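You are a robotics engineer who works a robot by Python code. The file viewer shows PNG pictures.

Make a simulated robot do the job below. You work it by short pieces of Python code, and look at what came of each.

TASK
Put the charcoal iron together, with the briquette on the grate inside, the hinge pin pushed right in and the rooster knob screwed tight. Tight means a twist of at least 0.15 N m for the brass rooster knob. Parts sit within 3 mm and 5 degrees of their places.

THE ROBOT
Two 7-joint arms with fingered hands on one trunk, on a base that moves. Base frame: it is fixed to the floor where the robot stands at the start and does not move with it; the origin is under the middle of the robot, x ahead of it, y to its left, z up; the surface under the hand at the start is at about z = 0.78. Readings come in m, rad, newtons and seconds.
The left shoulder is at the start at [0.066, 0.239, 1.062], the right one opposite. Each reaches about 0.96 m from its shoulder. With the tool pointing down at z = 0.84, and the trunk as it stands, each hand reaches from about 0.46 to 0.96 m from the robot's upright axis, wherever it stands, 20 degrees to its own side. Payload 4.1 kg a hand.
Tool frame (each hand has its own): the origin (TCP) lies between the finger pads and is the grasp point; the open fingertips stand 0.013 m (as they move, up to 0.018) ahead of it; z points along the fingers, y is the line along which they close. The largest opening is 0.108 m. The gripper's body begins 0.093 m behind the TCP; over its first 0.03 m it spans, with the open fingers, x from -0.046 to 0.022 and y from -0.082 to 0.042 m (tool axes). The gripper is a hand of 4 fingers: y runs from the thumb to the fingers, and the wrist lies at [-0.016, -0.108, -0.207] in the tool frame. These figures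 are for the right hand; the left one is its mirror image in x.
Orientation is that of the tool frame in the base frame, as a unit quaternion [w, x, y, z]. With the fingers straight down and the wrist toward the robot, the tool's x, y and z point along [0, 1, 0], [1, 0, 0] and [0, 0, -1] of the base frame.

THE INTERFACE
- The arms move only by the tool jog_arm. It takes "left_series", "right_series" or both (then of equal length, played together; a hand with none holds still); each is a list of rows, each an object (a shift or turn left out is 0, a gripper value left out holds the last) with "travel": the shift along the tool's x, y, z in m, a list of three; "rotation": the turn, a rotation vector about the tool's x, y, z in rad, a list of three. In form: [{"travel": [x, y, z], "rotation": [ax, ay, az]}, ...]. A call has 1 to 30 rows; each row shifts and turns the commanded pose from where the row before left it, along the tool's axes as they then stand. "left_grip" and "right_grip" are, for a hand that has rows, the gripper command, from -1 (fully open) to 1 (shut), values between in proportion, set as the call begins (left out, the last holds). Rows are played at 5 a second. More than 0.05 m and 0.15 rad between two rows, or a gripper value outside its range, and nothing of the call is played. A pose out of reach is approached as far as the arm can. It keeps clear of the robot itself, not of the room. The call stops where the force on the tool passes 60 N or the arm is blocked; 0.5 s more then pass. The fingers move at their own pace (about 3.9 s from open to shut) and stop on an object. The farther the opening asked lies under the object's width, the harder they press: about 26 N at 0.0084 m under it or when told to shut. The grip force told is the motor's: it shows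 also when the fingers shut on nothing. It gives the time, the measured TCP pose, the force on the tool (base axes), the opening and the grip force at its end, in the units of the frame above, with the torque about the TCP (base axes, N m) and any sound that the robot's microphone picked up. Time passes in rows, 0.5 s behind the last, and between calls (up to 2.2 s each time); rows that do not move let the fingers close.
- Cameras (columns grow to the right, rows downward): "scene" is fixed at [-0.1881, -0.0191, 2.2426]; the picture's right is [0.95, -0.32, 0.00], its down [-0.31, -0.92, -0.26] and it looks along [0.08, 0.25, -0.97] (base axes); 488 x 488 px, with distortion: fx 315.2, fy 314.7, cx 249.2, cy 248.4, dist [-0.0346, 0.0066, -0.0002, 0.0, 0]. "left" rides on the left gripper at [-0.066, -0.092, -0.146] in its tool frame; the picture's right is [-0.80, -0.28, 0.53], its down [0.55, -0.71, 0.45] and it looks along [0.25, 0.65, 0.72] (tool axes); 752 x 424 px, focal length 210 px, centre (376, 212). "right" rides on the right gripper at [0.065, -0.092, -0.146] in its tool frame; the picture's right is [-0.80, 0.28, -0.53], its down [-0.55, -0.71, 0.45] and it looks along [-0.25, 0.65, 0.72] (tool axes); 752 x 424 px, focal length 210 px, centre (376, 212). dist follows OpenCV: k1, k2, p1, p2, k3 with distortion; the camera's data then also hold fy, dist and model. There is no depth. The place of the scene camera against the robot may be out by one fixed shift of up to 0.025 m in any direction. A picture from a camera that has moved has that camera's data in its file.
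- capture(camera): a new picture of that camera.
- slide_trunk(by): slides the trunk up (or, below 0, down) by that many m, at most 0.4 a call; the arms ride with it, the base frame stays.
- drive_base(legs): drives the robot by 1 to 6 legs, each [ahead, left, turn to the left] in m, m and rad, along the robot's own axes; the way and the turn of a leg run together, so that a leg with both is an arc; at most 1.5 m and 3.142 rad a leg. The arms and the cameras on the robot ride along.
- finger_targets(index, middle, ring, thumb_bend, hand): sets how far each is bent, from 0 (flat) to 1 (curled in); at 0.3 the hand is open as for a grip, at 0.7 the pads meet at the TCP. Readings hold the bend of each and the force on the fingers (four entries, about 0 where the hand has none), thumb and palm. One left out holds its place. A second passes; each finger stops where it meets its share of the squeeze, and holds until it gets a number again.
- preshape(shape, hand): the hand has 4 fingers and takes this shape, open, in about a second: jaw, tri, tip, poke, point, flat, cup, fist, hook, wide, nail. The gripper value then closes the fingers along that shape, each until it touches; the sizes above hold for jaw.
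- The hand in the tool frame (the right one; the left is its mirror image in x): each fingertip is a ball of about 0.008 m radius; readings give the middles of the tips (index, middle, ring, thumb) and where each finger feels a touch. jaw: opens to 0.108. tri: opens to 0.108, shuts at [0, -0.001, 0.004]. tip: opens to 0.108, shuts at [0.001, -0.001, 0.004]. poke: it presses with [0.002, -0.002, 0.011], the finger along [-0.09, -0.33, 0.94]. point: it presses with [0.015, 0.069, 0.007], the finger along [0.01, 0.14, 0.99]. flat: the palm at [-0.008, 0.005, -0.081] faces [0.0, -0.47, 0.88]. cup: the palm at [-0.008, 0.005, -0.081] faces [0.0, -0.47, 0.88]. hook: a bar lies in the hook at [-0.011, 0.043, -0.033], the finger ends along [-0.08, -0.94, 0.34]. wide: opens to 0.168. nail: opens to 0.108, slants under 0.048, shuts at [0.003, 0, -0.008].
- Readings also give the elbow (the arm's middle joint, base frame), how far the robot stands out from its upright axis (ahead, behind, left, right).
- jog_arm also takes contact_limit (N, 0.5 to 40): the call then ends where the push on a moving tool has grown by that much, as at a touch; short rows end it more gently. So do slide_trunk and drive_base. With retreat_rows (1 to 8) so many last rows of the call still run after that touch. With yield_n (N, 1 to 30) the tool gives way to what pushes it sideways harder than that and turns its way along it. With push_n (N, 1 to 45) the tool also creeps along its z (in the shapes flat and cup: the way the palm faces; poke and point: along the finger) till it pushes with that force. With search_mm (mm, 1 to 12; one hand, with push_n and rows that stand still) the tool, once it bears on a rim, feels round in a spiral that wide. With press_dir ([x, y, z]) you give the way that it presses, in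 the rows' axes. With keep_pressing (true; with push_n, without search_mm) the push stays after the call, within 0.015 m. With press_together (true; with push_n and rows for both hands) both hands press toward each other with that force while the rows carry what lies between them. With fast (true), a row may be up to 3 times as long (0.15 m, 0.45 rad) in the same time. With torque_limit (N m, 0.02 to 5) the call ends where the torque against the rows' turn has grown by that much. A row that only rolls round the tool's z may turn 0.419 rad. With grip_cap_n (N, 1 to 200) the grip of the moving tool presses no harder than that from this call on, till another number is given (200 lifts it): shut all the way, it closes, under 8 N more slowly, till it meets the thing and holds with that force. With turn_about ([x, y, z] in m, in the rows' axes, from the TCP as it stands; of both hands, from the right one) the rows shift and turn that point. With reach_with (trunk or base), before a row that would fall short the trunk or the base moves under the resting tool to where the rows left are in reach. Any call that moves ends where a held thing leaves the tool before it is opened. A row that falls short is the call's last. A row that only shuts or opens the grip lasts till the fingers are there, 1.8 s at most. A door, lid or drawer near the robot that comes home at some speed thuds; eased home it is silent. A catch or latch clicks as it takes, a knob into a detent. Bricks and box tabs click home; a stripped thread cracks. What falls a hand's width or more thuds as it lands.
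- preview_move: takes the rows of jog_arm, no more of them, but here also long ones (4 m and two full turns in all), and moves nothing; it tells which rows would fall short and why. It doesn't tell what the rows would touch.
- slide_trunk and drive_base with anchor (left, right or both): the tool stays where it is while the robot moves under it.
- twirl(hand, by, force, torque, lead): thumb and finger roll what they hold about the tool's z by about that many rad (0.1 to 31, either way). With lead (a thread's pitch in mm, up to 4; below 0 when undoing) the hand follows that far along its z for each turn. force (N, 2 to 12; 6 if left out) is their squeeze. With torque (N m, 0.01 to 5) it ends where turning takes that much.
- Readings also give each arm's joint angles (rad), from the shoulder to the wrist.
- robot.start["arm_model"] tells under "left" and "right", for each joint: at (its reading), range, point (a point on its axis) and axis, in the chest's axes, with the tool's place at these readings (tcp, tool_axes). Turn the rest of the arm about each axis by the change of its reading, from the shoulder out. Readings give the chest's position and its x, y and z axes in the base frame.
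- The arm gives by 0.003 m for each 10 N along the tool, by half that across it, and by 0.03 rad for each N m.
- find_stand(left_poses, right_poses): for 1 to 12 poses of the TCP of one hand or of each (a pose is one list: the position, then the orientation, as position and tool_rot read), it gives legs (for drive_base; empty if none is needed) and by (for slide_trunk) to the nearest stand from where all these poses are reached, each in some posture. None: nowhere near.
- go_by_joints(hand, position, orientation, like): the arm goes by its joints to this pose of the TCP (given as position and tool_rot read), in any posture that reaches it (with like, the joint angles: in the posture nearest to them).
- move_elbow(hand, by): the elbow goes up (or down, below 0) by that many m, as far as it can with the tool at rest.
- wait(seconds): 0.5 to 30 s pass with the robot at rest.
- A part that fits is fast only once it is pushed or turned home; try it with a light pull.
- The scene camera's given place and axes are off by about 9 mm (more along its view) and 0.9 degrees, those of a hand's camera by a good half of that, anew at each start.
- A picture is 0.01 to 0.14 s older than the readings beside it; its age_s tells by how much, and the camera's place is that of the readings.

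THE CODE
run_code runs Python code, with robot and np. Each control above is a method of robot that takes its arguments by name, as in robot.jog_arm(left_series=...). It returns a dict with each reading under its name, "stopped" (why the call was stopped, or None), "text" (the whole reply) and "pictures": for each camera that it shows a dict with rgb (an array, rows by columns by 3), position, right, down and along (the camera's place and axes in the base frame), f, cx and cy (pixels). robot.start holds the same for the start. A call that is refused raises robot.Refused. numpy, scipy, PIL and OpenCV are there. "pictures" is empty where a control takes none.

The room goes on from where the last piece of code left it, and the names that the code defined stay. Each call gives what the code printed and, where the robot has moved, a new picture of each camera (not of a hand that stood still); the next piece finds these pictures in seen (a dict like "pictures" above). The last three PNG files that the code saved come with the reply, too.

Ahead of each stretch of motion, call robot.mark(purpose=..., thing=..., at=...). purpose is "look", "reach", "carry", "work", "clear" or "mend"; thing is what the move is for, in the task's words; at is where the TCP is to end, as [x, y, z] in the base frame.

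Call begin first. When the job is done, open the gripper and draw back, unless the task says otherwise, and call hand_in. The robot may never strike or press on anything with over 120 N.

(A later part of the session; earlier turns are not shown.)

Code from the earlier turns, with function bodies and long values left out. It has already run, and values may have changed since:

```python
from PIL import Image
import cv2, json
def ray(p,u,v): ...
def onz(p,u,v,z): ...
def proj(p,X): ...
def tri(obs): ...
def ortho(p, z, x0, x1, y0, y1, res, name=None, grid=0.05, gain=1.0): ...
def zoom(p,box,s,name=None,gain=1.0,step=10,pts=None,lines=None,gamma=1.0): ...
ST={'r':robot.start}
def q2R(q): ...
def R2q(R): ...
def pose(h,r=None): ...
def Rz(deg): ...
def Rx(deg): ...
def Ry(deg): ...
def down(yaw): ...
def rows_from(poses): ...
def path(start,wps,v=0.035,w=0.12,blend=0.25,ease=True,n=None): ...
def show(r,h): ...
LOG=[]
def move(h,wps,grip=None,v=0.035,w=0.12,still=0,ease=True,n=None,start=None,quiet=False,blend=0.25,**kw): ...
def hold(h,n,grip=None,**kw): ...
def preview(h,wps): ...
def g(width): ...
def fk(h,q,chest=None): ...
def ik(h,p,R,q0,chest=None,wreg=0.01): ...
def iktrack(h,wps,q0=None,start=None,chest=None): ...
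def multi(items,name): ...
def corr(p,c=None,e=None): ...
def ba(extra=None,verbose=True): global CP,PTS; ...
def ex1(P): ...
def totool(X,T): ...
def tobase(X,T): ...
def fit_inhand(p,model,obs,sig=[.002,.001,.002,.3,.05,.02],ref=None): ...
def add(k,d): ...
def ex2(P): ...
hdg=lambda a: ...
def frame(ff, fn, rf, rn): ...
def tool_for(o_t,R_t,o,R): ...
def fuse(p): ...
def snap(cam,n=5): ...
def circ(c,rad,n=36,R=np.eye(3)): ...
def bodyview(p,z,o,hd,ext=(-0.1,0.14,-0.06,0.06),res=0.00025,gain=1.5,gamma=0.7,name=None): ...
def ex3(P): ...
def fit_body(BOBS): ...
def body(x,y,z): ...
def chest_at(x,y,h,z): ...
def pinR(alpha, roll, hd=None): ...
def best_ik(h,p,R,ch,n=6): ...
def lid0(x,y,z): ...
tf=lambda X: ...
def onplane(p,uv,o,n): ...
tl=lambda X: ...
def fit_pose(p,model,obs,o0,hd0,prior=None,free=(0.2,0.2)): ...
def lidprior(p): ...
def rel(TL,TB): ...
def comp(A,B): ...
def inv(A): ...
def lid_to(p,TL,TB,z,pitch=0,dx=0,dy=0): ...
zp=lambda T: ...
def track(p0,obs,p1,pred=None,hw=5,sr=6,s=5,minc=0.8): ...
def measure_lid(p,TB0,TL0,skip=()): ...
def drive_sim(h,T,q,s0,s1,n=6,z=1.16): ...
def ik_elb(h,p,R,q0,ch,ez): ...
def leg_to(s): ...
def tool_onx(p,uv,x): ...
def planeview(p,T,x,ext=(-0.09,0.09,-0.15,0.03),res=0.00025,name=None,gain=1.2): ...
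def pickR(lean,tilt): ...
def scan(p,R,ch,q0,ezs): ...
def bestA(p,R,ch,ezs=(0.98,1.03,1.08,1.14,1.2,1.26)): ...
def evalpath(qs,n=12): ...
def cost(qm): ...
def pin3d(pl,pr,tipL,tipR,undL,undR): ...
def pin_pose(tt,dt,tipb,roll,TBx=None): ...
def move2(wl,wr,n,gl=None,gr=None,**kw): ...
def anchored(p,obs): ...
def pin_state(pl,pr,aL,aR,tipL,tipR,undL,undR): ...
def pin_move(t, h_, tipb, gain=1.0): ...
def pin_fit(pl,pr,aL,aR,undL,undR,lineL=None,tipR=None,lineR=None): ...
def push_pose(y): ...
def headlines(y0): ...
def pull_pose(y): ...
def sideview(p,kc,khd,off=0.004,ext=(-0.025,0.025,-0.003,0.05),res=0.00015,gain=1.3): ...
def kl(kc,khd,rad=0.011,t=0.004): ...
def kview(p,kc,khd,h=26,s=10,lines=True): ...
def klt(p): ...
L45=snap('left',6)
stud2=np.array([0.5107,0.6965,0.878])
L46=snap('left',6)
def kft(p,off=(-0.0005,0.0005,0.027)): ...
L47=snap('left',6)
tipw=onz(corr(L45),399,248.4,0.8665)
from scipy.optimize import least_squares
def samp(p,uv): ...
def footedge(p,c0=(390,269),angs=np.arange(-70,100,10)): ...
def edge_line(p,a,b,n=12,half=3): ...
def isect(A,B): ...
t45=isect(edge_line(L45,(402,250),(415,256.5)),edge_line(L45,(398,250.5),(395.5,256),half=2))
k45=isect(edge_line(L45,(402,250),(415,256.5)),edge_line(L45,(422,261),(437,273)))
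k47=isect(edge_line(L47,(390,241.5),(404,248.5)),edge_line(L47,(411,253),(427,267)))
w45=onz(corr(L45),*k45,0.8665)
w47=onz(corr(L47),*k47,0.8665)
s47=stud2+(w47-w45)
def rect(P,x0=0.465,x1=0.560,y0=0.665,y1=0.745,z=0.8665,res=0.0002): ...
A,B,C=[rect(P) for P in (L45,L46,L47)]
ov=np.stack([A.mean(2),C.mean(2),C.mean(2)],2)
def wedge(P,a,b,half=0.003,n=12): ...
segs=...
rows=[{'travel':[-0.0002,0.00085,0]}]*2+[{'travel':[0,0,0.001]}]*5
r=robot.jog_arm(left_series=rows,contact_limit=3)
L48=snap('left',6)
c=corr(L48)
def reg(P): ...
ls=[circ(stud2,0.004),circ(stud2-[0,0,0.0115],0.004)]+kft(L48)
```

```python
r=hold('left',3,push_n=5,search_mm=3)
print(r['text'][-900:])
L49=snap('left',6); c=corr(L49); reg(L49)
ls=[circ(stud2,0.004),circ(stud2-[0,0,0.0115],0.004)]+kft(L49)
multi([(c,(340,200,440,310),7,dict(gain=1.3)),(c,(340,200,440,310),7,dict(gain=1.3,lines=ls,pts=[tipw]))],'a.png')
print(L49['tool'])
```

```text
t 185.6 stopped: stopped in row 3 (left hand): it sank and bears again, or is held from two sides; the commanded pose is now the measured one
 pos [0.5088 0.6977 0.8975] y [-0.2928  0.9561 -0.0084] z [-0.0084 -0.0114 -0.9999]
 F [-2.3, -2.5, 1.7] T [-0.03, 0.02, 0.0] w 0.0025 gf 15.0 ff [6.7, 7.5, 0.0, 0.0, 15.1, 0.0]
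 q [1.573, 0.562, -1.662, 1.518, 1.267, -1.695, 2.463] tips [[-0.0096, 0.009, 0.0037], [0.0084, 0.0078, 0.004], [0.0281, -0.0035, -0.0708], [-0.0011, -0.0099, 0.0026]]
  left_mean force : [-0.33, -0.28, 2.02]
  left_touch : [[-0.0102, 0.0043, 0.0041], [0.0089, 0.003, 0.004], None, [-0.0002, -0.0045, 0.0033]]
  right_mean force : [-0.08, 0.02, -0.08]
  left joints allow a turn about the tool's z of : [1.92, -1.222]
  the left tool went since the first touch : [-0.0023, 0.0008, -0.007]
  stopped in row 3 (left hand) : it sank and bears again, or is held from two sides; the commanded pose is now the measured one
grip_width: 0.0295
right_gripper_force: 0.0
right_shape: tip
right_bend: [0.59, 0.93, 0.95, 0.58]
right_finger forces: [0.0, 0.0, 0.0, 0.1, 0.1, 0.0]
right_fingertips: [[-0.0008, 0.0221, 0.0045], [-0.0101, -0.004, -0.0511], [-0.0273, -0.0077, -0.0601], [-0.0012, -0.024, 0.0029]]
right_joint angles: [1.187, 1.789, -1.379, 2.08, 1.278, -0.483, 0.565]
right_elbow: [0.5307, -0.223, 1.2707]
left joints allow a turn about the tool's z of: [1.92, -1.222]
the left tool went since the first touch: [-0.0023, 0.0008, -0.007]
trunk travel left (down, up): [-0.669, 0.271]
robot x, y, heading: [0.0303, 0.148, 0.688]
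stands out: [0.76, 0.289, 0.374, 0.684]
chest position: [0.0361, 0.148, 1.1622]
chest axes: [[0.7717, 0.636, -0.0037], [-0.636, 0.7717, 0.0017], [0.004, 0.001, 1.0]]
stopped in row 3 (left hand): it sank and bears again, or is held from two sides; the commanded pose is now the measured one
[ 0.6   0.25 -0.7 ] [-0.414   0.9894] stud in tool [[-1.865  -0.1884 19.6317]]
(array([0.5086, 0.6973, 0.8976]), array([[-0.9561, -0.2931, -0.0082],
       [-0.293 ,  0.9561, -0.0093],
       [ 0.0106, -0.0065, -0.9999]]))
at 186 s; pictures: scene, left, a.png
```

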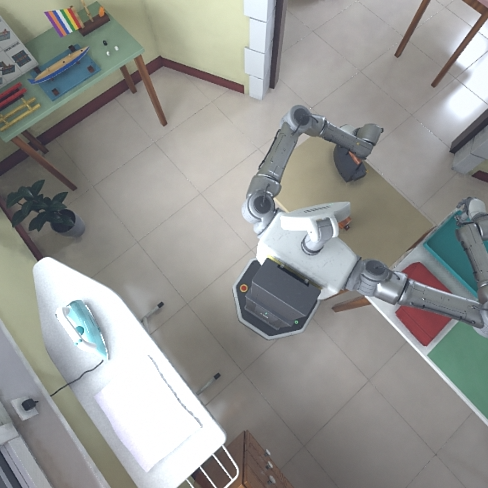

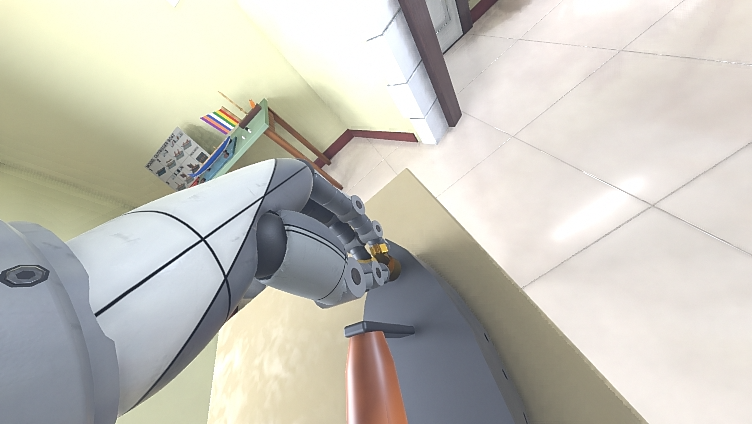

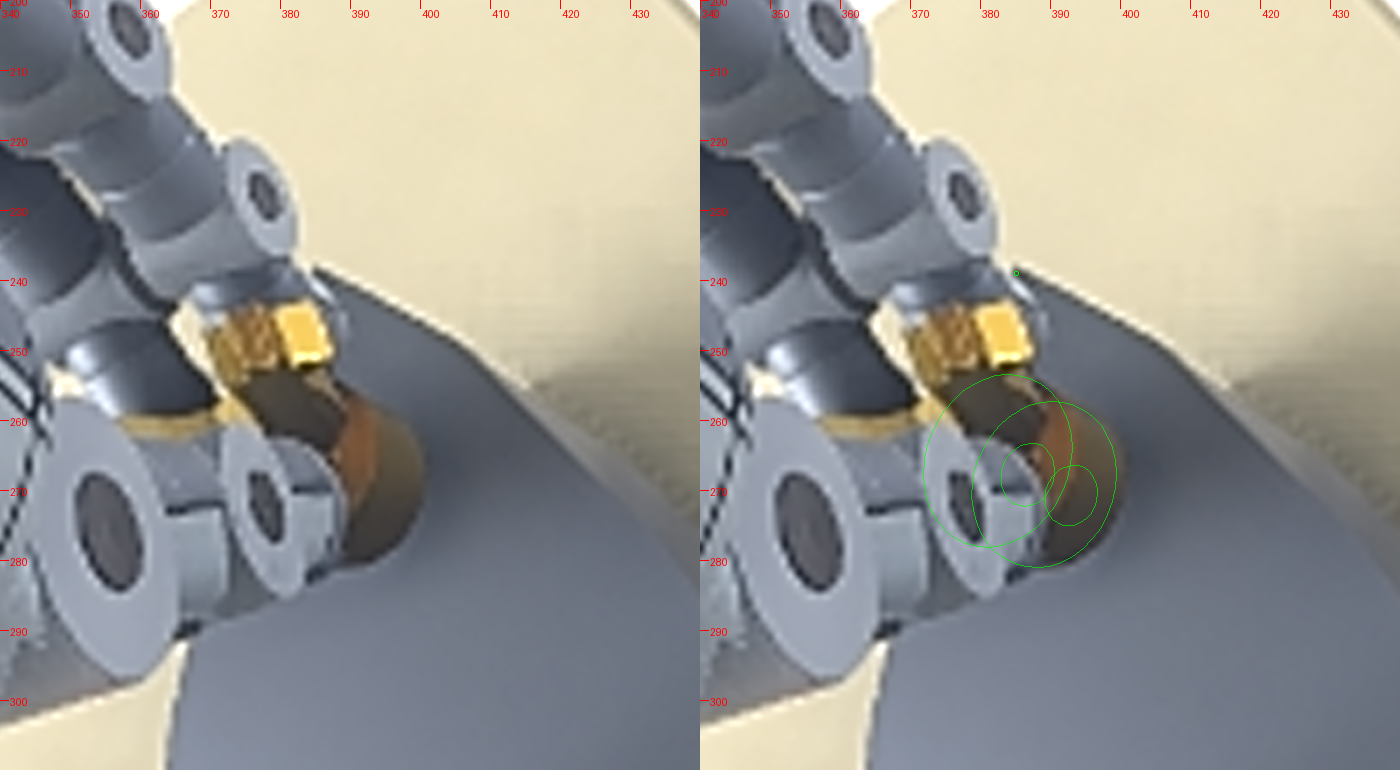

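```python
rows=[{'rotation':[0,0,float(np.pi/18)]}]*18
pv=robot.preview_move(left_series=rows); print(pv['text'])
rows=[{'rotation':[0,0,float(np.pi/12)]}]*24
pv=robot.preview_move(left_series=rows); print(pv['text'])
print(robot.start['arm_model']['left'])
```

```text
every row is in reach
left fingertips at the last pose, as now bent (base frame): [[0.503, 0.686, 0.893], [0.521, 0.693, 0.893], [0.536, 0.71, 0.968], [0.506, 0.707, 0.894]]
left hand would fall short: row 15, 16, 17, 18, 19, 20, 21, 22, 23, 24 (row 15: the arm is stretched; short by 0.002 m and 0.279 rad; another posture of the arm reaches the last pose; with reach_with the robot looks for a place from which the rows are in reach)
left fingertips at the last pose, as now bent (base frame): [[0.517, 0.709, 0.893], [0.499, 0.703, 0.893], [0.484, 0.686, 0.968], [0.514, 0.688, 0.894]]
{'at': [-0.20228, 1.48999, 1.00636, 2.16613, 1.65283, -1.71671, 0.49515], 'range': [[-1.15192, 2.96706], [-0.40143, 2.56563], [-2.56563, 2.56563], [0.03491, 2.51327], [-2.86234, 2.86234], [-2.00713, 2.00713], [-3.00197, 3.00197]], 'point': [[0.0666, 0.1633, 0.0009], [0.0622, 0.2367, 0.0015], [0.0537, 0.351, -0.0067], [0.0551, 0.6208, -0.003], [0.129, 0.5987, 0.0758], [0.2893, 0.5499, 0.2388], [0.3226, 0.55, 0.1951]], 'axis': [[0.001, -0.9547, -0.2977], [0.9802, 0.0598, -0.1887], [0.0744, -0.9947, 0.0714], [0.7301, 0.0056, -0.6833], [-0.6041, 0.4725, -0.6417], [-0.3781, -0.8788, -0.2912], [-0.6061, -0.0027, 0.7954]], 'slides': [False, False, False, False, False, False, False], 'tcp': [0.3986, 0.5344, 0.0324], 'tool_axes': [[0.0002, 1.0, 0.0035], [1.0, -0.0002, 0.0054], [0.0054, 0.0035, -1.0]]}
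at 186 s; pictures: scene
```

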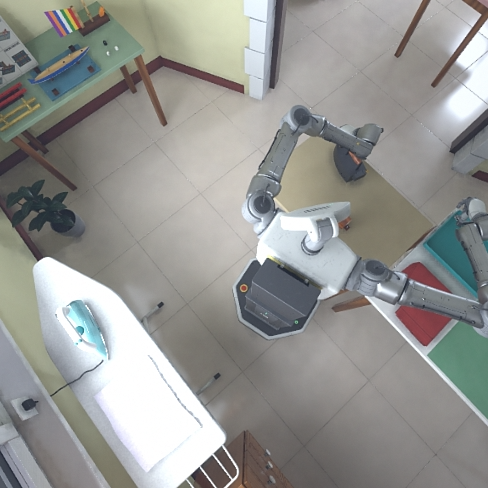

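```python
robot.mark(purpose='work',thing='rooster knob',at=[0.511,0.698,0.896])
rows=[{'rotation':[0,0,float(np.pi/16)]}]*16
r=robot.jog_arm(left_series=rows,push_n=2,yield_n=3,torque_limit=0.15,turn_about=[-0.0013,-0.0003,0.0]); ST['r']=r; LOG.append(r); show(r,'left')
L50=snap('left',6); c=corr(L50)
ls=[circ(stud2,0.004),circ(stud2-[0,0,0.0115],0.004)]+kft(L50)
multi([(c,(320,180,440,310),6,dict(gain=1.3)),(c,(320,180,440,310),6,dict(gain=1.3,lines=ls,pts=[tipw]))],'a.png')
print(L50['tool'],hdg(L50['tool'][1][:,1]))
```

```text
t 189.3 stopped: None
 pos [0.5121 0.6985 0.8965] y [ 0.2908 -0.9568  0.0068] z [ 0.0068 -0.0051 -1.    ]
 F [0.0, 0.2, 1.9] T [-0.02, 0.02, 0.02] w 0.0011 gf 15.3 ff [8.1, 6.5, 0.0, 0.0, 14.9, 0.0]
 q [1.4, 0.635, -1.236, 1.002, 2.168, -1.393, -1.403] tips [[-0.0087, 0.0101, 0.0036], [0.0104, 0.0081, 0.0053], [0.0281, -0.0035, -0.0708], [-0.0005, -0.0086, 0.0045]]
  left_touch : [[-0.0097, 0.0049, 0.0039], [0.0091, 0.0028, 0.0047], None, [-0.0004, -0.004, 0.0036]]
  left joints allow a turn about the tool's z of : [0.349, -0.873]
(array([0.5117, 0.6988, 0.8968]), array([[ 0.9565,  0.2918,  0.005 ],
       [ 0.2918, -0.9565, -0.006 ],
       [ 0.003 ,  0.0072, -1.    ]])) -73.03668104995694
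at 189 s; pictures: scene, left, a.png
```

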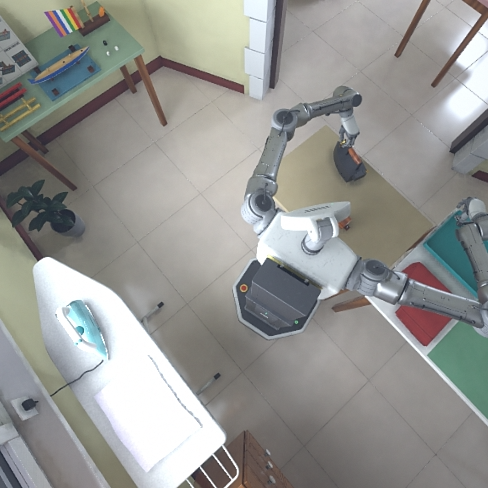

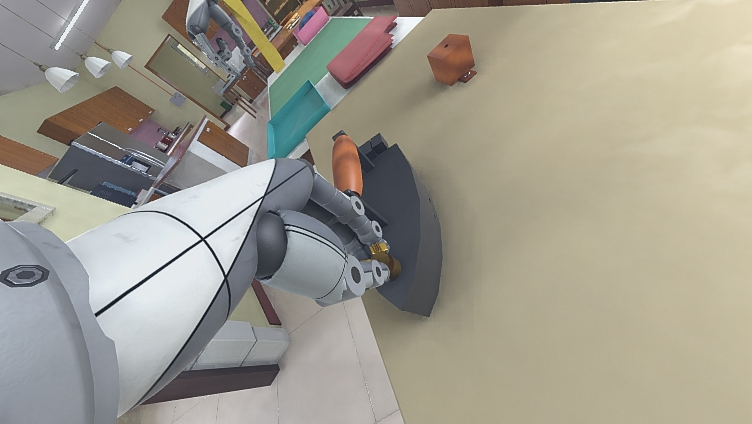

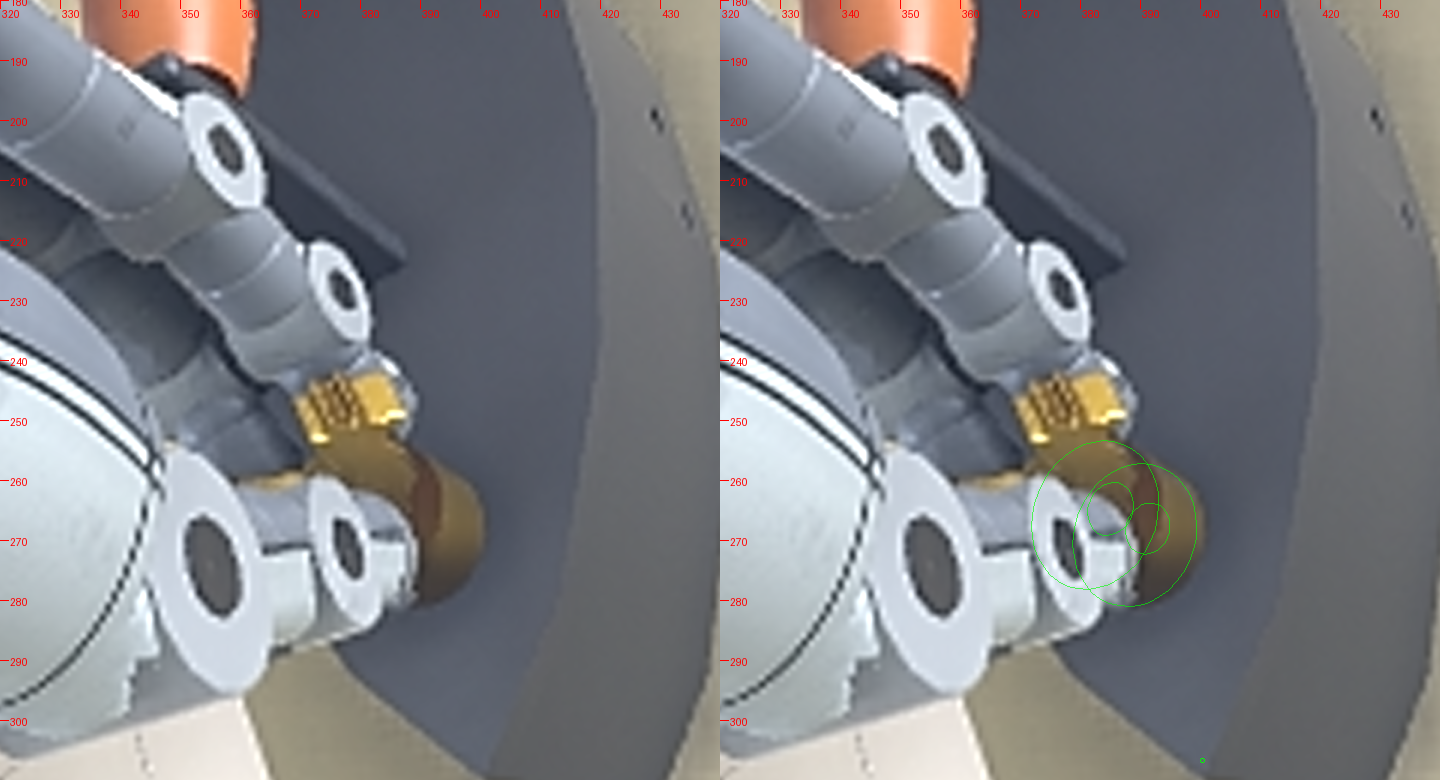

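```python
AX=np.array([0.5103,0.6981])
def back():
    roll=np.array([0.2,0.35,0.408,0.408,0.408,0.408,0.408,0.35,0.2]); roll*=np.pi/roll.sum()
    rows=[{'travel':[0,0,0]}]+[{'travel':[0,0,-d]} for d in (0.005,0.012,0.012,0.007)]+[{'rotation':[0,0,-float(a)]} for a in roll]
    r=robot.jog_arm(left_series=rows,left_grip=float(g(0.0125))); ST['r']=r; LOG.append(r); show(r,'left'); return r
robot.mark(purpose='reach',thing='rooster knob',at=[0.5113,0.6984,0.8965])
r=back()
L51=snap('left',6); c=corr(L51)
def knobl(z0,hd): return kl(np.array([*AX,z0]),hd)
multi([(c,(340,200,440,310),7,dict(gain=1.3)),(c,(340,200,440,310),7,dict(gain=1.3,lines=knobl(0.8697,17),pts=[tipw]))],'a.png')
print(L51['tool'],hdg(L51['tool'][1][:,1])); reg(L51)
```

```text
t 193.5 stopped: None
 pos [0.5131 0.6964 0.9319] y [-0.2889  0.9573 -0.0088] z [ 0.0071 -0.007  -0.9999]
 F [-0.2, 0.5, -0.4] T [0.03, 0.01, 0.01] w 0.014 gf 0.0 ff [0.0, 0.0, 0.0, 0.0, 0.0, 0.0]
 q [1.672, 0.586, -1.717, 1.548, 1.351, -1.656, 2.47] tips [[-0.0091, 0.0139, 0.0055], [0.0094, 0.0142, 0.0043], [0.0274, -0.0073, -0.0602], [0.0003, -0.0143, 0.0032]]
  left joints allow a turn about the tool's z of : [1.92, -1.222]
(array([0.5121, 0.6955, 0.9328]), array([[-0.957 , -0.2899,  0.0072],
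       [-0.29  ,  0.957 , -0.0066],
       [-0.0049, -0.0084, -1.    ]])) 106.85330782128449
[-0.6  -0.6   0.45] [ 0.1283 -0.9506] stud in tool [[ 1.4768  0.8974 54.8284]]
at 194 s; pictures: scene, left, a.png
```

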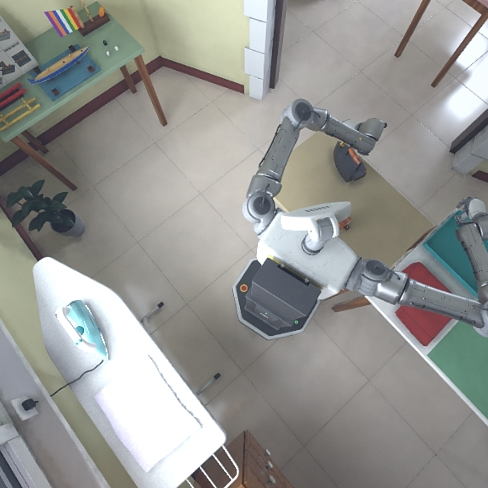

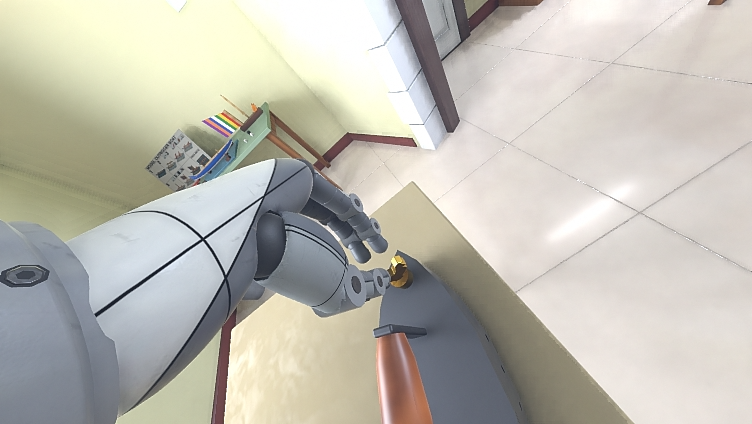

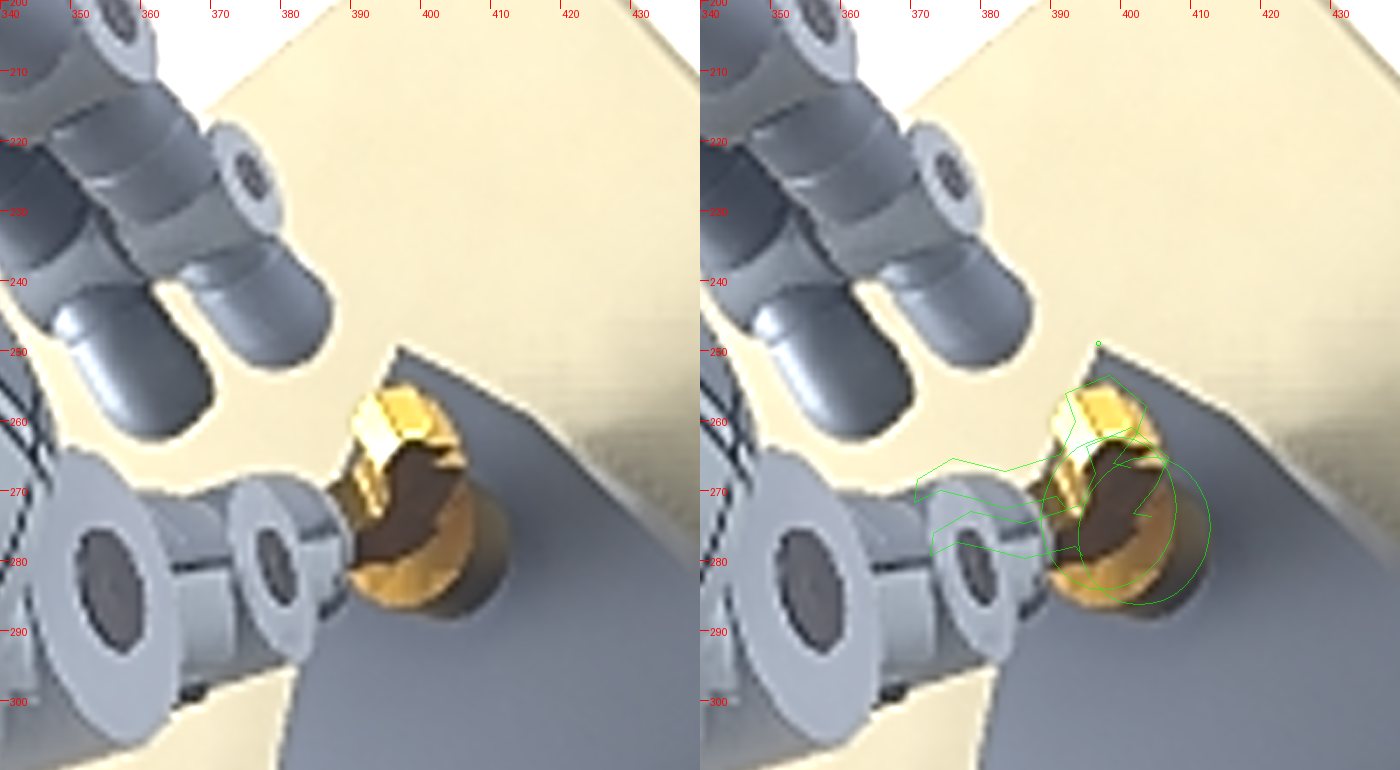

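```python
def descend(dx=0,dy=0,dz=0.036):
    fr=np.array([0.1,0.14,0.14,0.14,0.14,0.14,0.12,0.08]); lat=np.array([0.3,0.4,0.3,0,0,0,0,0])
    rows=[{'travel':[float(dx*l),float(dy*l),float(dz*f)]} for f,l in zip(fr,lat)]
    r=robot.jog_arm(left_series=rows,contact_limit=4); ST['r']=r; LOG.append(r); show(r,'left'); return r
def stroke(ax,ang=np.pi,n=16,tl=0.12):
    rows=[{'rotation':[0,0,float(ang/n)]}]*n
    r=robot.jog_arm(left_series=rows,push_n=2,yield_n=3,torque_limit=tl,turn_about=[float(ax[0]),float(ax[1]),0.0]); ST['r']=r; LOG.append(r); show(r,'left'); print(' hdg',hdg(pose('left')[1][:,1])); return r
r=descend()
if not r['stopped']:
    r=hold('left',2,grip=1,grip_cap_n=15)
    L52=snap('left',4)
    if not r['stopped'] and min(r['left_finger forces'][0],r['left_finger forces'][1])>1.5:
        robot.mark(purpose='work',thing='rooster knob',at=[0.510,0.697,0.8955])
        r=stroke((0.001,0))
L53=snap('left',6)
multi([(corr(L52),(340,200,440,310),7,dict(gain=1.3)),(corr(L53),(340,200,440,310),7,dict(gain=1.3,lines=kft(L53),pts=[tipw]))],'a.png')
```

```text
t 195.8 stopped: None
 pos [0.5126 0.6972 0.8963] y [-0.2871  0.9579 -0.0076] z [-0.0008 -0.0082 -1.    ]
 F [-0.6, -0.4, -0.3] T [-0.01, -0.02, 0.0] w 0.014 gf 0.1 ff [0.0, 0.0, 0.0, 0.1, 0.0, 0.1]
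 q [1.621, 0.557, -1.737, 1.522, 1.311, -1.63, 2.482] tips [[-0.0091, 0.0139, 0.0055], [0.0094, 0.0142, 0.0043], [0.0274, -0.0073, -0.0602], [0.0003, -0.0143, 0.0032]]
  left joints allow a turn about the tool's z of : [1.92, -1.047]
t 197.3 stopped: None
 pos [0.5128 0.6975 0.8964] y [-0.2849  0.9585 -0.0062] z [ 0.0028 -0.0056 -1.    ]
 F [-1.8, 2.3, -0.2] T [0.07, -0.03, 0.03] w 0.0033 gf 15.2 ff [8.4, 6.6, 0.0, 0.0, 12.8, 0.0]
 q [1.621, 0.557, -1.737, 1.524, 1.309, -1.63, 2.484] tips [[-0.009, 0.0101, 0.0053], [0.0079, 0.0087, 0.0044], [0.0273, -0.0072, -0.0658], [-0.0014, -0.0097, 0.0033]]
  left_mean force : [-0.54, 0.98, 0.04]
  left_touch : [[-0.0093, 0.0047, 0.0051], [0.0098, 0.003, 0.004], None, [0.0001, -0.0038, 0.0031]]
  right_mean force : [0.09, 0.16, 0.05]
  left joints allow a turn about the tool's z of : [1.92, -1.047]
t 201.0 stopped: None
 pos [0.5101 0.6963 0.896 ] y [ 0.2889 -0.9571  0.0204] z [ 0.0069 -0.0192 -0.9998]
 F [-3.0, -0.2, 2.6] T [-0.05, 0.01, 0.03] w 0.0025 gf 15.4 ff [7.8, 5.4, 0.0, 0.0, 14.5, 0.0]
 q [1.407, 0.639, -1.262, 1.0, 2.199, -1.384, -1.421] tips [[-0.0089, 0.0084, 0.0053], [0.0105, 0.0083, 0.004], [0.0267, -0.004, -0.0706], [-0.0014, -0.0097, 0.0033]]
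  left_touch : [[-0.0105, 0.0042, 0.0052], [0.0085, 0.003, 0.0035], None, [0.0001, -0.005, 0.0036]]
  left joints allow a turn about the tool's z of : [0.349, -0.873]
 hdg -73.20545998183202
at 201 s; pictures: scene, left, a.png
```

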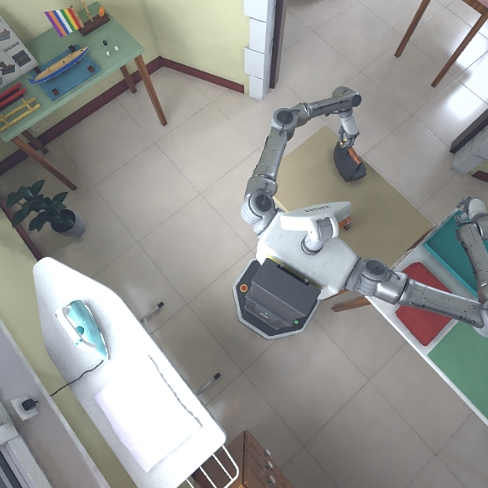

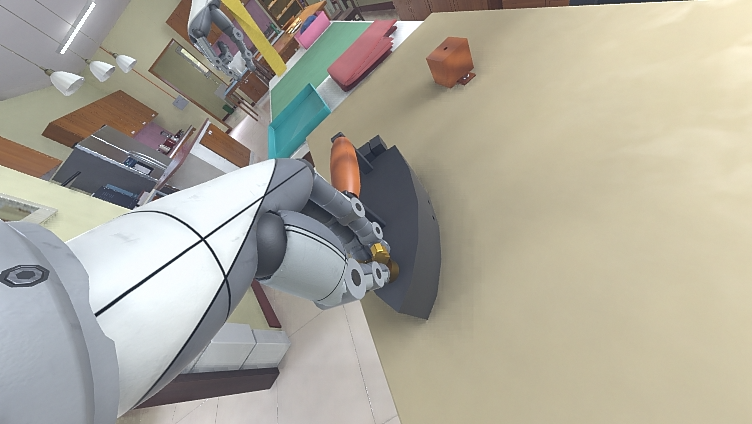

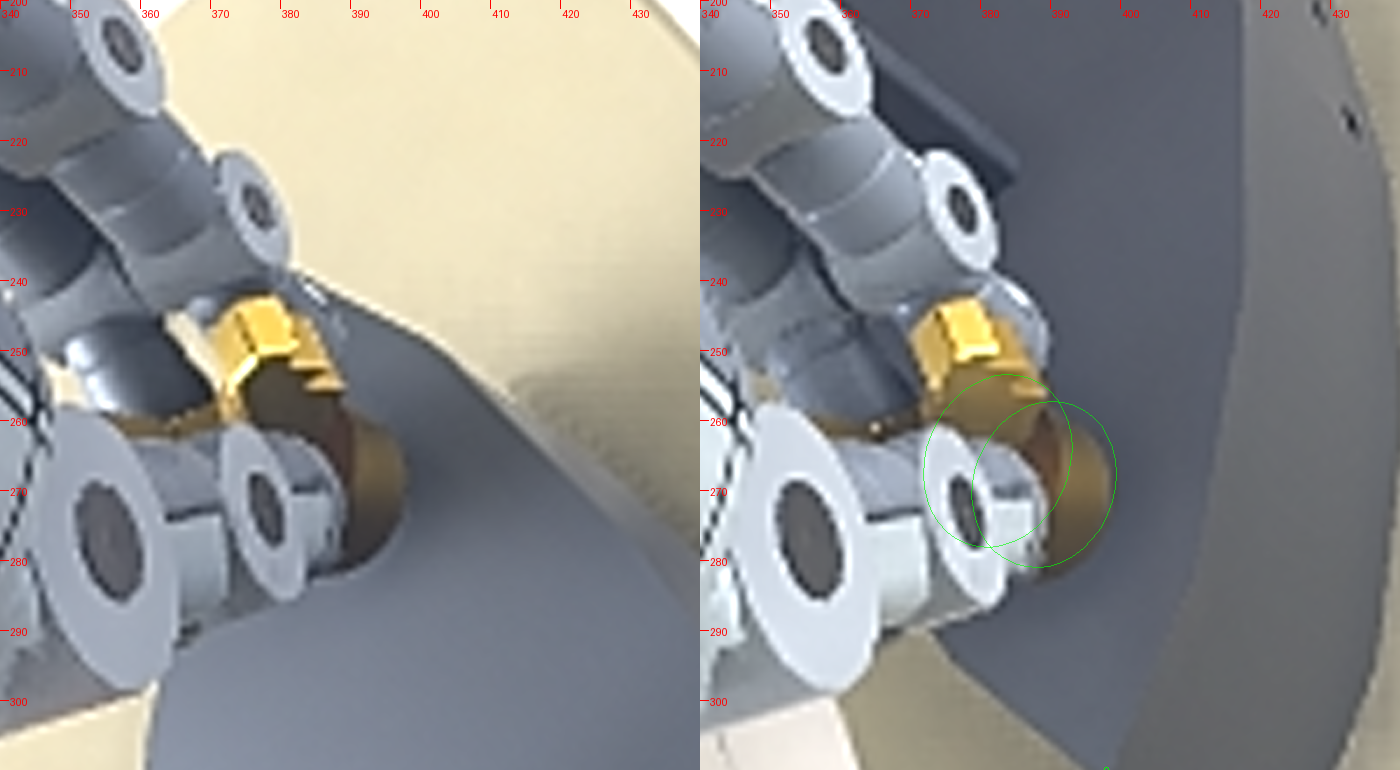

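```python
AX=np.array([0.5109,0.6975])
def cycle(side,z,tl=0.12):
    tgt=np.array([*AX,z])-down(107)[:,0]*side*0.001
    robot.mark(purpose='reach',thing='rooster knob',at=[float(v) for v in tgt])
    r=back()
    if r['stopped']: return r,None,None
    Pa=snap('left',4)
    r=move('left',[(tgt+[0,0,0.026],down(107)),(tgt,down(107))],n=8,ease=False,v=0.005,start=Pa['tool'],contact_limit=4)
    if r['stopped']: return r,Pa,None
    r=hold('left',1,grip=1,grip_cap_n=15)
    Pb=snap('left',4)
    if not r['stopped'] and min(r['left_finger forces'][0],r['left_finger forces'][1])>1.5:
        robot.mark(purpose='work',thing='rooster knob',at=[float(AX[0]),float(AX[1]),z-0.0007])
        r=stroke((side*0.001,0),tl=tl)
    return r,Pa,Pb
r,L54,L55=cycle(-1,0.8960)
L56=snap('left',6)
multi([(corr(P),(350,220,430,300),6,dict(gain=1.3)) for P in (L54,L55,L56) if P],'a.png')
```

```text
t 205.5 stopped: None
 pos [0.5097 0.6981 0.9299] y [-0.2927  0.9561 -0.0105] z [ 0.0054 -0.0093 -0.9999]
 F [0.2, 0.2, -0.2] T [0.04, -0.01, 0.0] w 0.0122 gf 0.1 ff [0.1, 0.1, 0.0, 0.0, 0.0, 0.0]
 q [1.662, 0.59, -1.707, 1.55, 1.347, -1.665, 2.47] tips [[-0.0088, 0.0144, 0.0049], [0.0105, 0.0133, 0.0045], [0.0273, -0.0076, -0.0604], [0.0, -0.0156, 0.0028]]
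  left joints allow a turn about the tool's z of : [1.92, -1.222]
t 207.4 stopped: None
 pos [0.5108 0.6986 0.8965] y [-0.2927  0.9562  0.0029] z [-0.0062  0.0011 -1.    ]
 F [-0.1, -0.3, -0.8] T [0.01, 0.0, -0.01] w 0.0122 gf 0.1 ff [0.0, 0.0, 0.1, 0.0, 0.0, 0.0]
 q [1.614, 0.555, -1.73, 1.52, 1.304, -1.646, 2.485] tips [[-0.0088, 0.0144, 0.0049], [0.0105, 0.0133, 0.0045], [0.0273, -0.0076, -0.0604], [0.0, -0.0156, 0.0028]]
  left joints allow a turn about the tool's z of : [1.92, -1.222]
t 208.7 stopped: None
 pos [0.5095 0.6973 0.8963] y [-0.2927  0.9562  0.0026] z [-0.0043  0.0014 -1.    ]
 F [-1.0, 0.9, -0.1] T [0.06, 0.01, 0.01] w 0.0036 gf 14.9 ff [7.9, 5.9, 0.0, 0.0, 12.7, 0.0]
 q [1.614, 0.557, -1.73, 1.524, 1.302, -1.648, 2.487] tips [[-0.0104, 0.0088, 0.0049], [0.01, 0.0099, 0.0041], [0.0272, -0.0066, -0.0668], [-0.0008, -0.0109, 0.0032]]
  left_mean force : [-0.56, 0.65, 0.07]
  left_touch : [[-0.0101, 0.0041, 0.0045], [0.0089, 0.0034, 0.0034], None, [-0.0003, -0.004, 0.0032]]
  right_mean force : [0.26, 0.18, -0.01]
  left joints allow a turn about the tool's z of : [1.92, -1.222]
t 212.4 stopped: None
 pos [0.5122 0.6971 0.8942] y [ 0.2927 -0.9562  0.0035] z [ 0.0102 -0.0005 -0.9999]
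 F [-2.8, -1.7, 2.2] T [-0.03, 0.04, 0.0] w 0.0049 gf 15.6 ff [8.2, 5.8, 0.0, 0.1, 13.6, 0.0]
 q [1.408, 0.639, -1.267, 1.009, 2.187, -1.37, -1.414] tips [[-0.0089, 0.0091, 0.005], [0.0088, 0.008, 0.0032], [0.0272, -0.0048, -0.0712], [-0.0011, -0.0095, 0.0021]]
  left_touch : [[-0.0095, 0.0042, 0.0055], [0.0089, 0.0018, 0.003], None, [-0.0001, -0.0051, 0.0024]]
  left joints allow a turn about the tool's z of : [0.349, -0.873]
 hdg -72.97908195790589
at 212 s; pictures: scene, a.png
```

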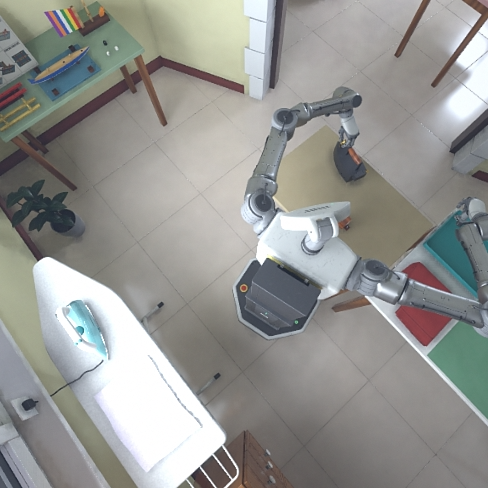

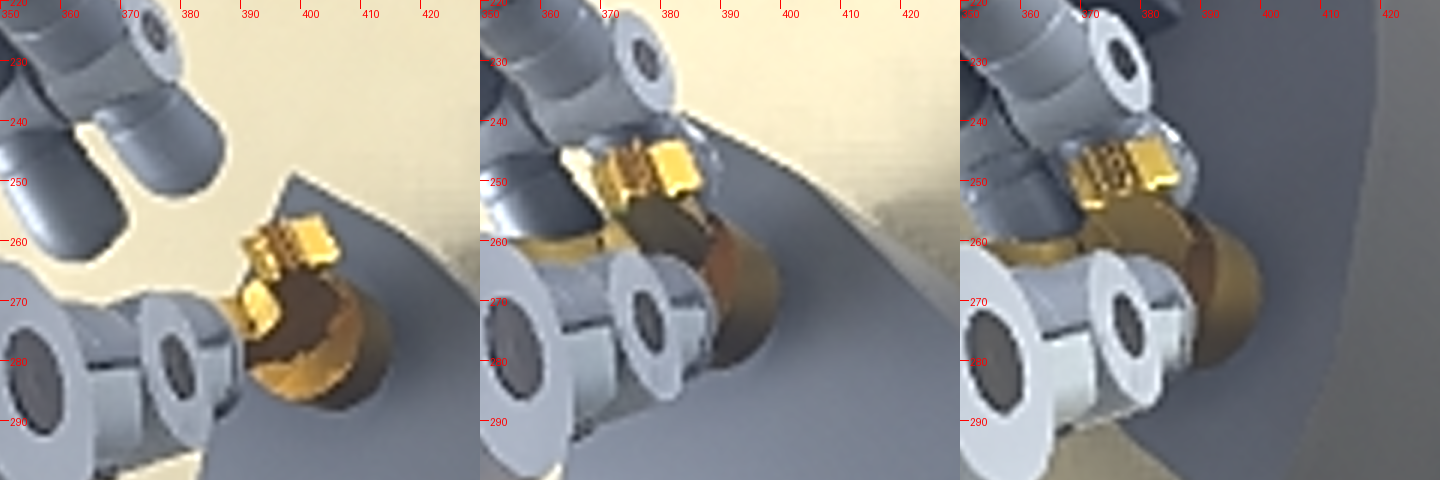

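```python
print(L56['tool'][0])
r,L57,L58=cycle(+1,0.8948)
L59=snap('left',6)
multi([(corr(P),(350,220,430,300),6,dict(gain=1.3)) for P in (L57,L58,L59) if P],'a.png'); print(L58['tool'][0],L59['tool'][0])
```

```text
[0.5122 0.6977 0.8942]
t 216.6 stopped: None
 pos [0.5134 0.6982 0.9303] y [-0.2946  0.9556 -0.0054] z [ 0.0105 -0.0025 -0.9999]
 F [-0.6, 0.2, -1.0] T [0.04, -0.04, -0.04] w 0.0106 gf 0.0 ff [0.0, 0.0, 0.1, 0.0, 0.2, 0.0]
 q [1.648, 0.585, -1.688, 1.545, 1.323, -1.681, 2.471] tips [[-0.009, 0.0135, 0.0039], [0.009, 0.0132, 0.0036], [0.027, -0.0074, -0.0601], [0.0001, -0.0142, 0.0029]]
  left joints allow a turn about the tool's z of : [1.92, -1.222]
t 218.7 stopped: None
 pos [0.5113 0.6969 0.8942] y [-0.2927  0.9562  0.0023] z [-0.0023  0.0017 -1.    ]
 F [-0.3, -0.7, -0.1] T [0.01, -0.02, -0.03] w 0.0106 gf 0.1 ff [0.0, 0.0, 0.1, 0.1, 0.0, 0.0]
 q [1.599, 0.555, -1.709, 1.522, 1.286, -1.662, 2.485] tips [[-0.009, 0.0135, 0.0039], [0.009, 0.0132, 0.0036], [0.027, -0.0074, -0.0601], [0.0001, -0.0142, 0.0029]]
  left joints allow a turn about the tool's z of : [1.92, -1.222]
t 220.0 stopped: None
 pos [0.5112 0.6972 0.894 ] y [-0.2927  0.9562  0.0023] z [-0.0023  0.0017 -1.    ]
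 F [-0.1, 0.7, -0.1] T [0.06, 0.0, -0.01] w 0.0034 gf 15.0 ff [8.0, 6.0, 0.0, 0.0, 12.9, 0.1]
 q [1.599, 0.555, -1.709, 1.522, 1.286, -1.662, 2.485] tips [[-0.0101, 0.0105, 0.0048], [0.0084, 0.0091, 0.0043], [0.0264, -0.0067, -0.0665], [-0.0018, -0.0086, 0.0036]]
  left_mean force : [-0.59, 0.66, 0.38]
  left_touch : [[-0.0109, 0.0045, 0.0049], [0.0088, 0.0034, 0.0037], None, [-0.0007, -0.0039, 0.0044]]
  right_mean force : [-0.11, 0.09, 0.05]
  left joints allow a turn about the tool's z of : [1.92, -1.222]
t 223.7 stopped: None
 pos [0.5123 0.6973 0.8945] y [ 0.2811 -0.9596  0.0099] z [ 0.0014 -0.0099 -1.    ]
 F [5.2, 2.0, 2.0] T [0.03, -0.04, 0.01] w 0.0026 gf 14.9 ff [8.3, 6.4, 0.1, 0.1, 14.2, 0.0]
 q [1.403, 0.637, -1.257, 1.002, 2.189, -1.389, -1.421] tips [[-0.009, 0.0088, 0.0047], [0.0098, 0.0078, 0.004], [0.0269, -0.0045, -0.0712], [-0.0011, -0.0101, 0.0029]]
  left_touch : [[-0.01, 0.0038, 0.0043], [0.0095, 0.0034, 0.0041], None, [-0.0003, -0.0042, 0.0035]]
  left joints allow a turn about the tool's z of : [0.349, -0.873]
 hdg -73.6745785392505
[0.5108 0.6958 0.8941] [0.5112 0.6979 0.8942]
at 224 s; pictures: scene, a.png
```

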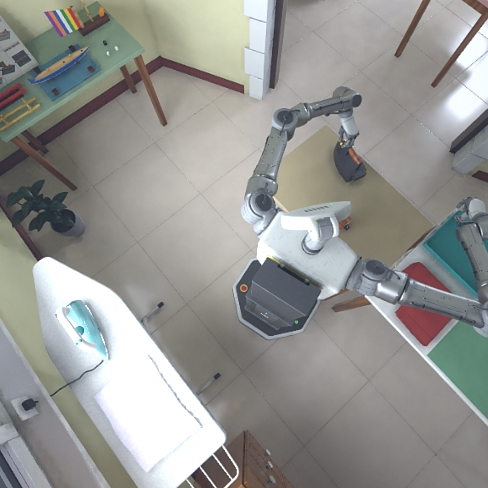

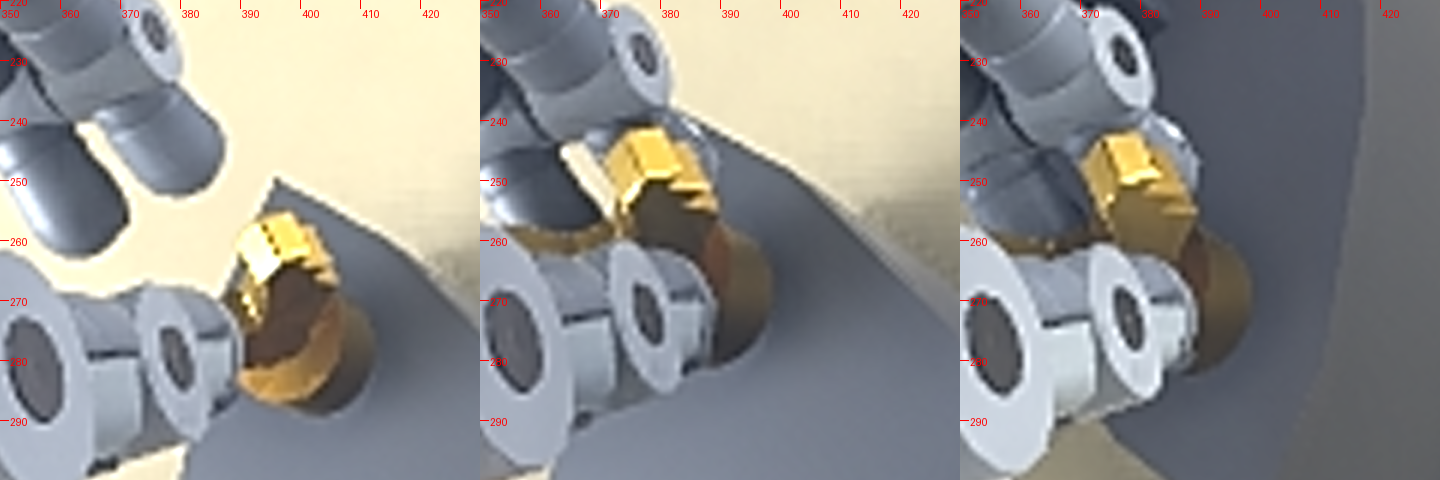

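```python
AX=np.array([0.5112,0.6974])
r,L60,L61=cycle(-1,0.8942)
L62=snap('left',6)
multi([(corr(P),(350,220,430,300),6,dict(gain=1.3)) for P in (L60,L61,L62) if P],'a.png'); print(L61['tool'][0],L62['tool'][0])
```

```text
t 228.0 stopped: None
 pos [0.5095 0.6984 0.9294] y [-0.2889  0.9573 -0.0026] z [ 0.0043 -0.0014 -1.    ]
 F [-0.2, 0.0, -0.6] T [0.02, -0.01, 0.0] w 0.0103 gf 0.1 ff [0.0, 0.1, 0.1, 0.0, 0.1, 0.1]
 q [1.607, 0.59, -1.634, 1.552, 1.281, -1.726, 2.457] tips [[-0.009, 0.0137, 0.0049], [0.0098, 0.0137, 0.0055], [0.0261, -0.0081, -0.0602], [0.0002, -0.014, 0.0034]]
  left joints allow a turn about the tool's z of : [1.92, -1.222]
t 230.0 stopped: None
 pos [0.5104 0.6957 0.8938] y [-0.2927  0.9562  0.0006] z [-0.004  -0.0006 -1.    ]
 F [-0.2, -0.2, -0.3] T [0.0, 0.02, 0.0] w 0.0103 gf 0.1 ff [0.0, 0.0, 0.1, 0.1, 0.0, 0.0]
 q [1.574, 0.557, -1.674, 1.518, 1.264, -1.689, 2.477] tips [[-0.009, 0.0137, 0.0049], [0.0098, 0.0137, 0.0055], [0.0261, -0.0081, -0.0602], [0.0002, -0.014, 0.0034]]
  left joints allow a turn about the tool's z of : [1.92, -1.222]
t 231.5 stopped: None
 pos [0.5101 0.6959 0.8935] y [-0.2946  0.9556  0.0026] z [-0.0043  0.0014 -1.    ]
 F [-0.8, 0.3, 1.1] T [0.04, -0.02, 0.03] w 0.003 gf 15.9 ff [7.5, 6.9, 0.0, 0.0, 13.5, 0.1]
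 q [1.574, 0.557, -1.676, 1.52, 1.262, -1.689, 2.478] tips [[-0.0095, 0.0091, 0.0041], [0.0094, 0.009, 0.004], [0.0272, -0.0069, -0.0658], [-0.0013, -0.0099, 0.0033]]
  left_mean force : [-0.53, 0.77, 0.14]
  left_touch : [[-0.0101, 0.0041, 0.0036], [0.0089, 0.0029, 0.0045], None, [-0.0009, -0.0034, 0.0027]]
  right_mean force : [-0.18, -0.24, -0.33]
  left joints allow a turn about the tool's z of : [1.92, -1.222]
t 235.2 stopped: None
 pos [0.5121 0.6977 0.8915] y [ 0.2889 -0.9573  0.0009] z [ 0.0059  0.0009 -1.    ]
 F [-0.5, -0.8, 2.2] T [-0.03, -0.03, -0.02] w 0.0025 gf 15.0 ff [8.7, 6.7, 0.1, 0.0, 14.7, 0.0]
 q [1.4, 0.635, -1.251, 1.007, 2.171, -1.379, -1.41] tips [[-0.0081, 0.0086, 0.0037], [0.0101, 0.0088, 0.0043], [0.0275, -0.004, -0.0712], [-0.0013, -0.0099, 0.0033]]
  left_touch : [[-0.01, 0.0039, 0.0039], [0.0086, 0.0027, 0.0045], None, [0.0006, -0.0043, 0.0031]]
  left joints allow a turn about the tool's z of : [0.349, -0.873]
 hdg -73.20500393410217
[0.5097 0.6957 0.8933] [0.5118 0.6974 0.8921]
at 235 s; pictures: scene, a.png
```

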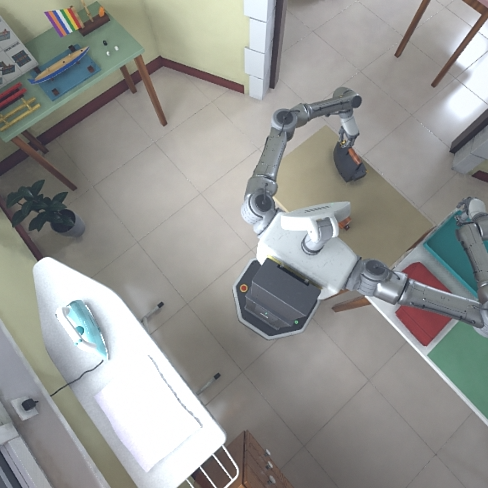

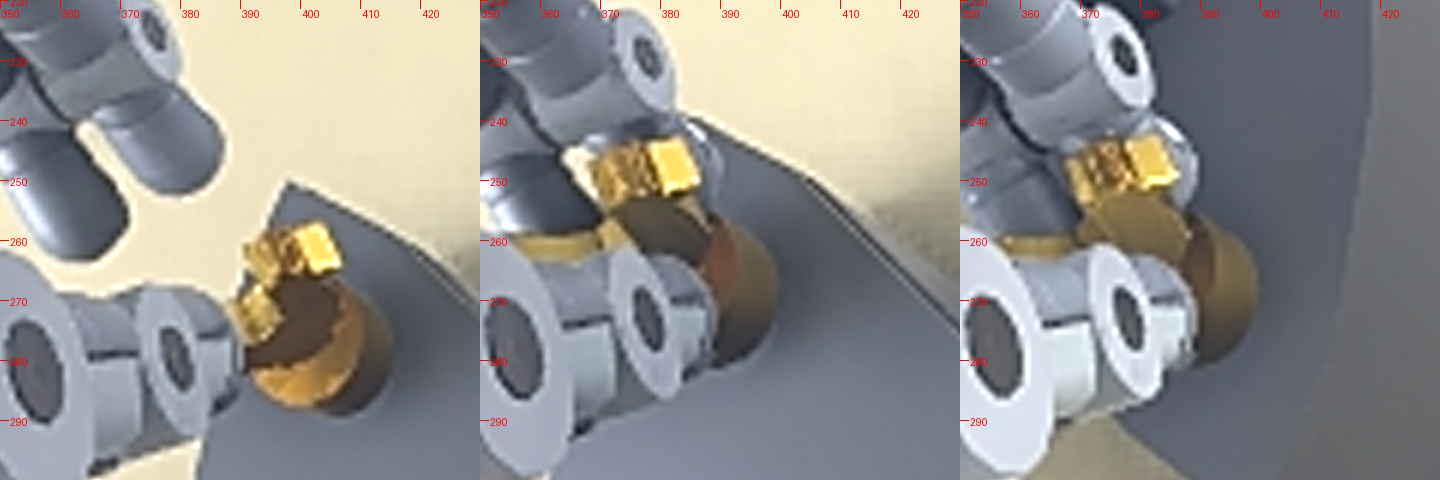

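```python
multi([(corr(P),(350,225,530,420),4,dict(gain=1.4)) for P in (L54,L60)],'a.png')
multi([(corr(P),(320,120,460,330),4,dict(gain=1.7)) for P in (L50,L59,L62)],'b.png')
for P in (L51,L54,L57,L60,L52,L55,L58,L61): reg(P)
```

```text
[-0.6  -0.6   0.45] [ 0.1283 -0.9506] stud in tool [[ 1.4768  0.8974 54.8284]]
[ 0.  -0.1  0. ] [-0.026  -0.0415] stud in tool [[-0.8823 -0.6392 52.7207]]
[ 0.4   0.45 -0.2 ] [0.0053 0.5809] stud in tool [[ 2.349   0.3977 51.9779]]
[ 0.    0.7  -0.15] [0.0653 0.4007] stud in tool [[-0.7938 -1.3936 51.1173]]
[0.2  0.   0.15] [0.1388 0.0132] stud in tool [[ 0.6642  0.176  19.1366]]
[-0.3  -0.55 -1.1 ] [-1.0327  0.3959] stud in tool [[-0.6027 -0.2963 18.4328]]
[-0.6  -0.25  1.85] [ 1.3096 -1.8355] stud in tool [[-0.8514 -1.4778 16.0481]]
[-1.05  0.15  1.55] [ 1.1305 -1.7269] stud in tool [[-1.7992 -1.5475 15.2837]]
at 235 s; pictures: a.png, b.png
```

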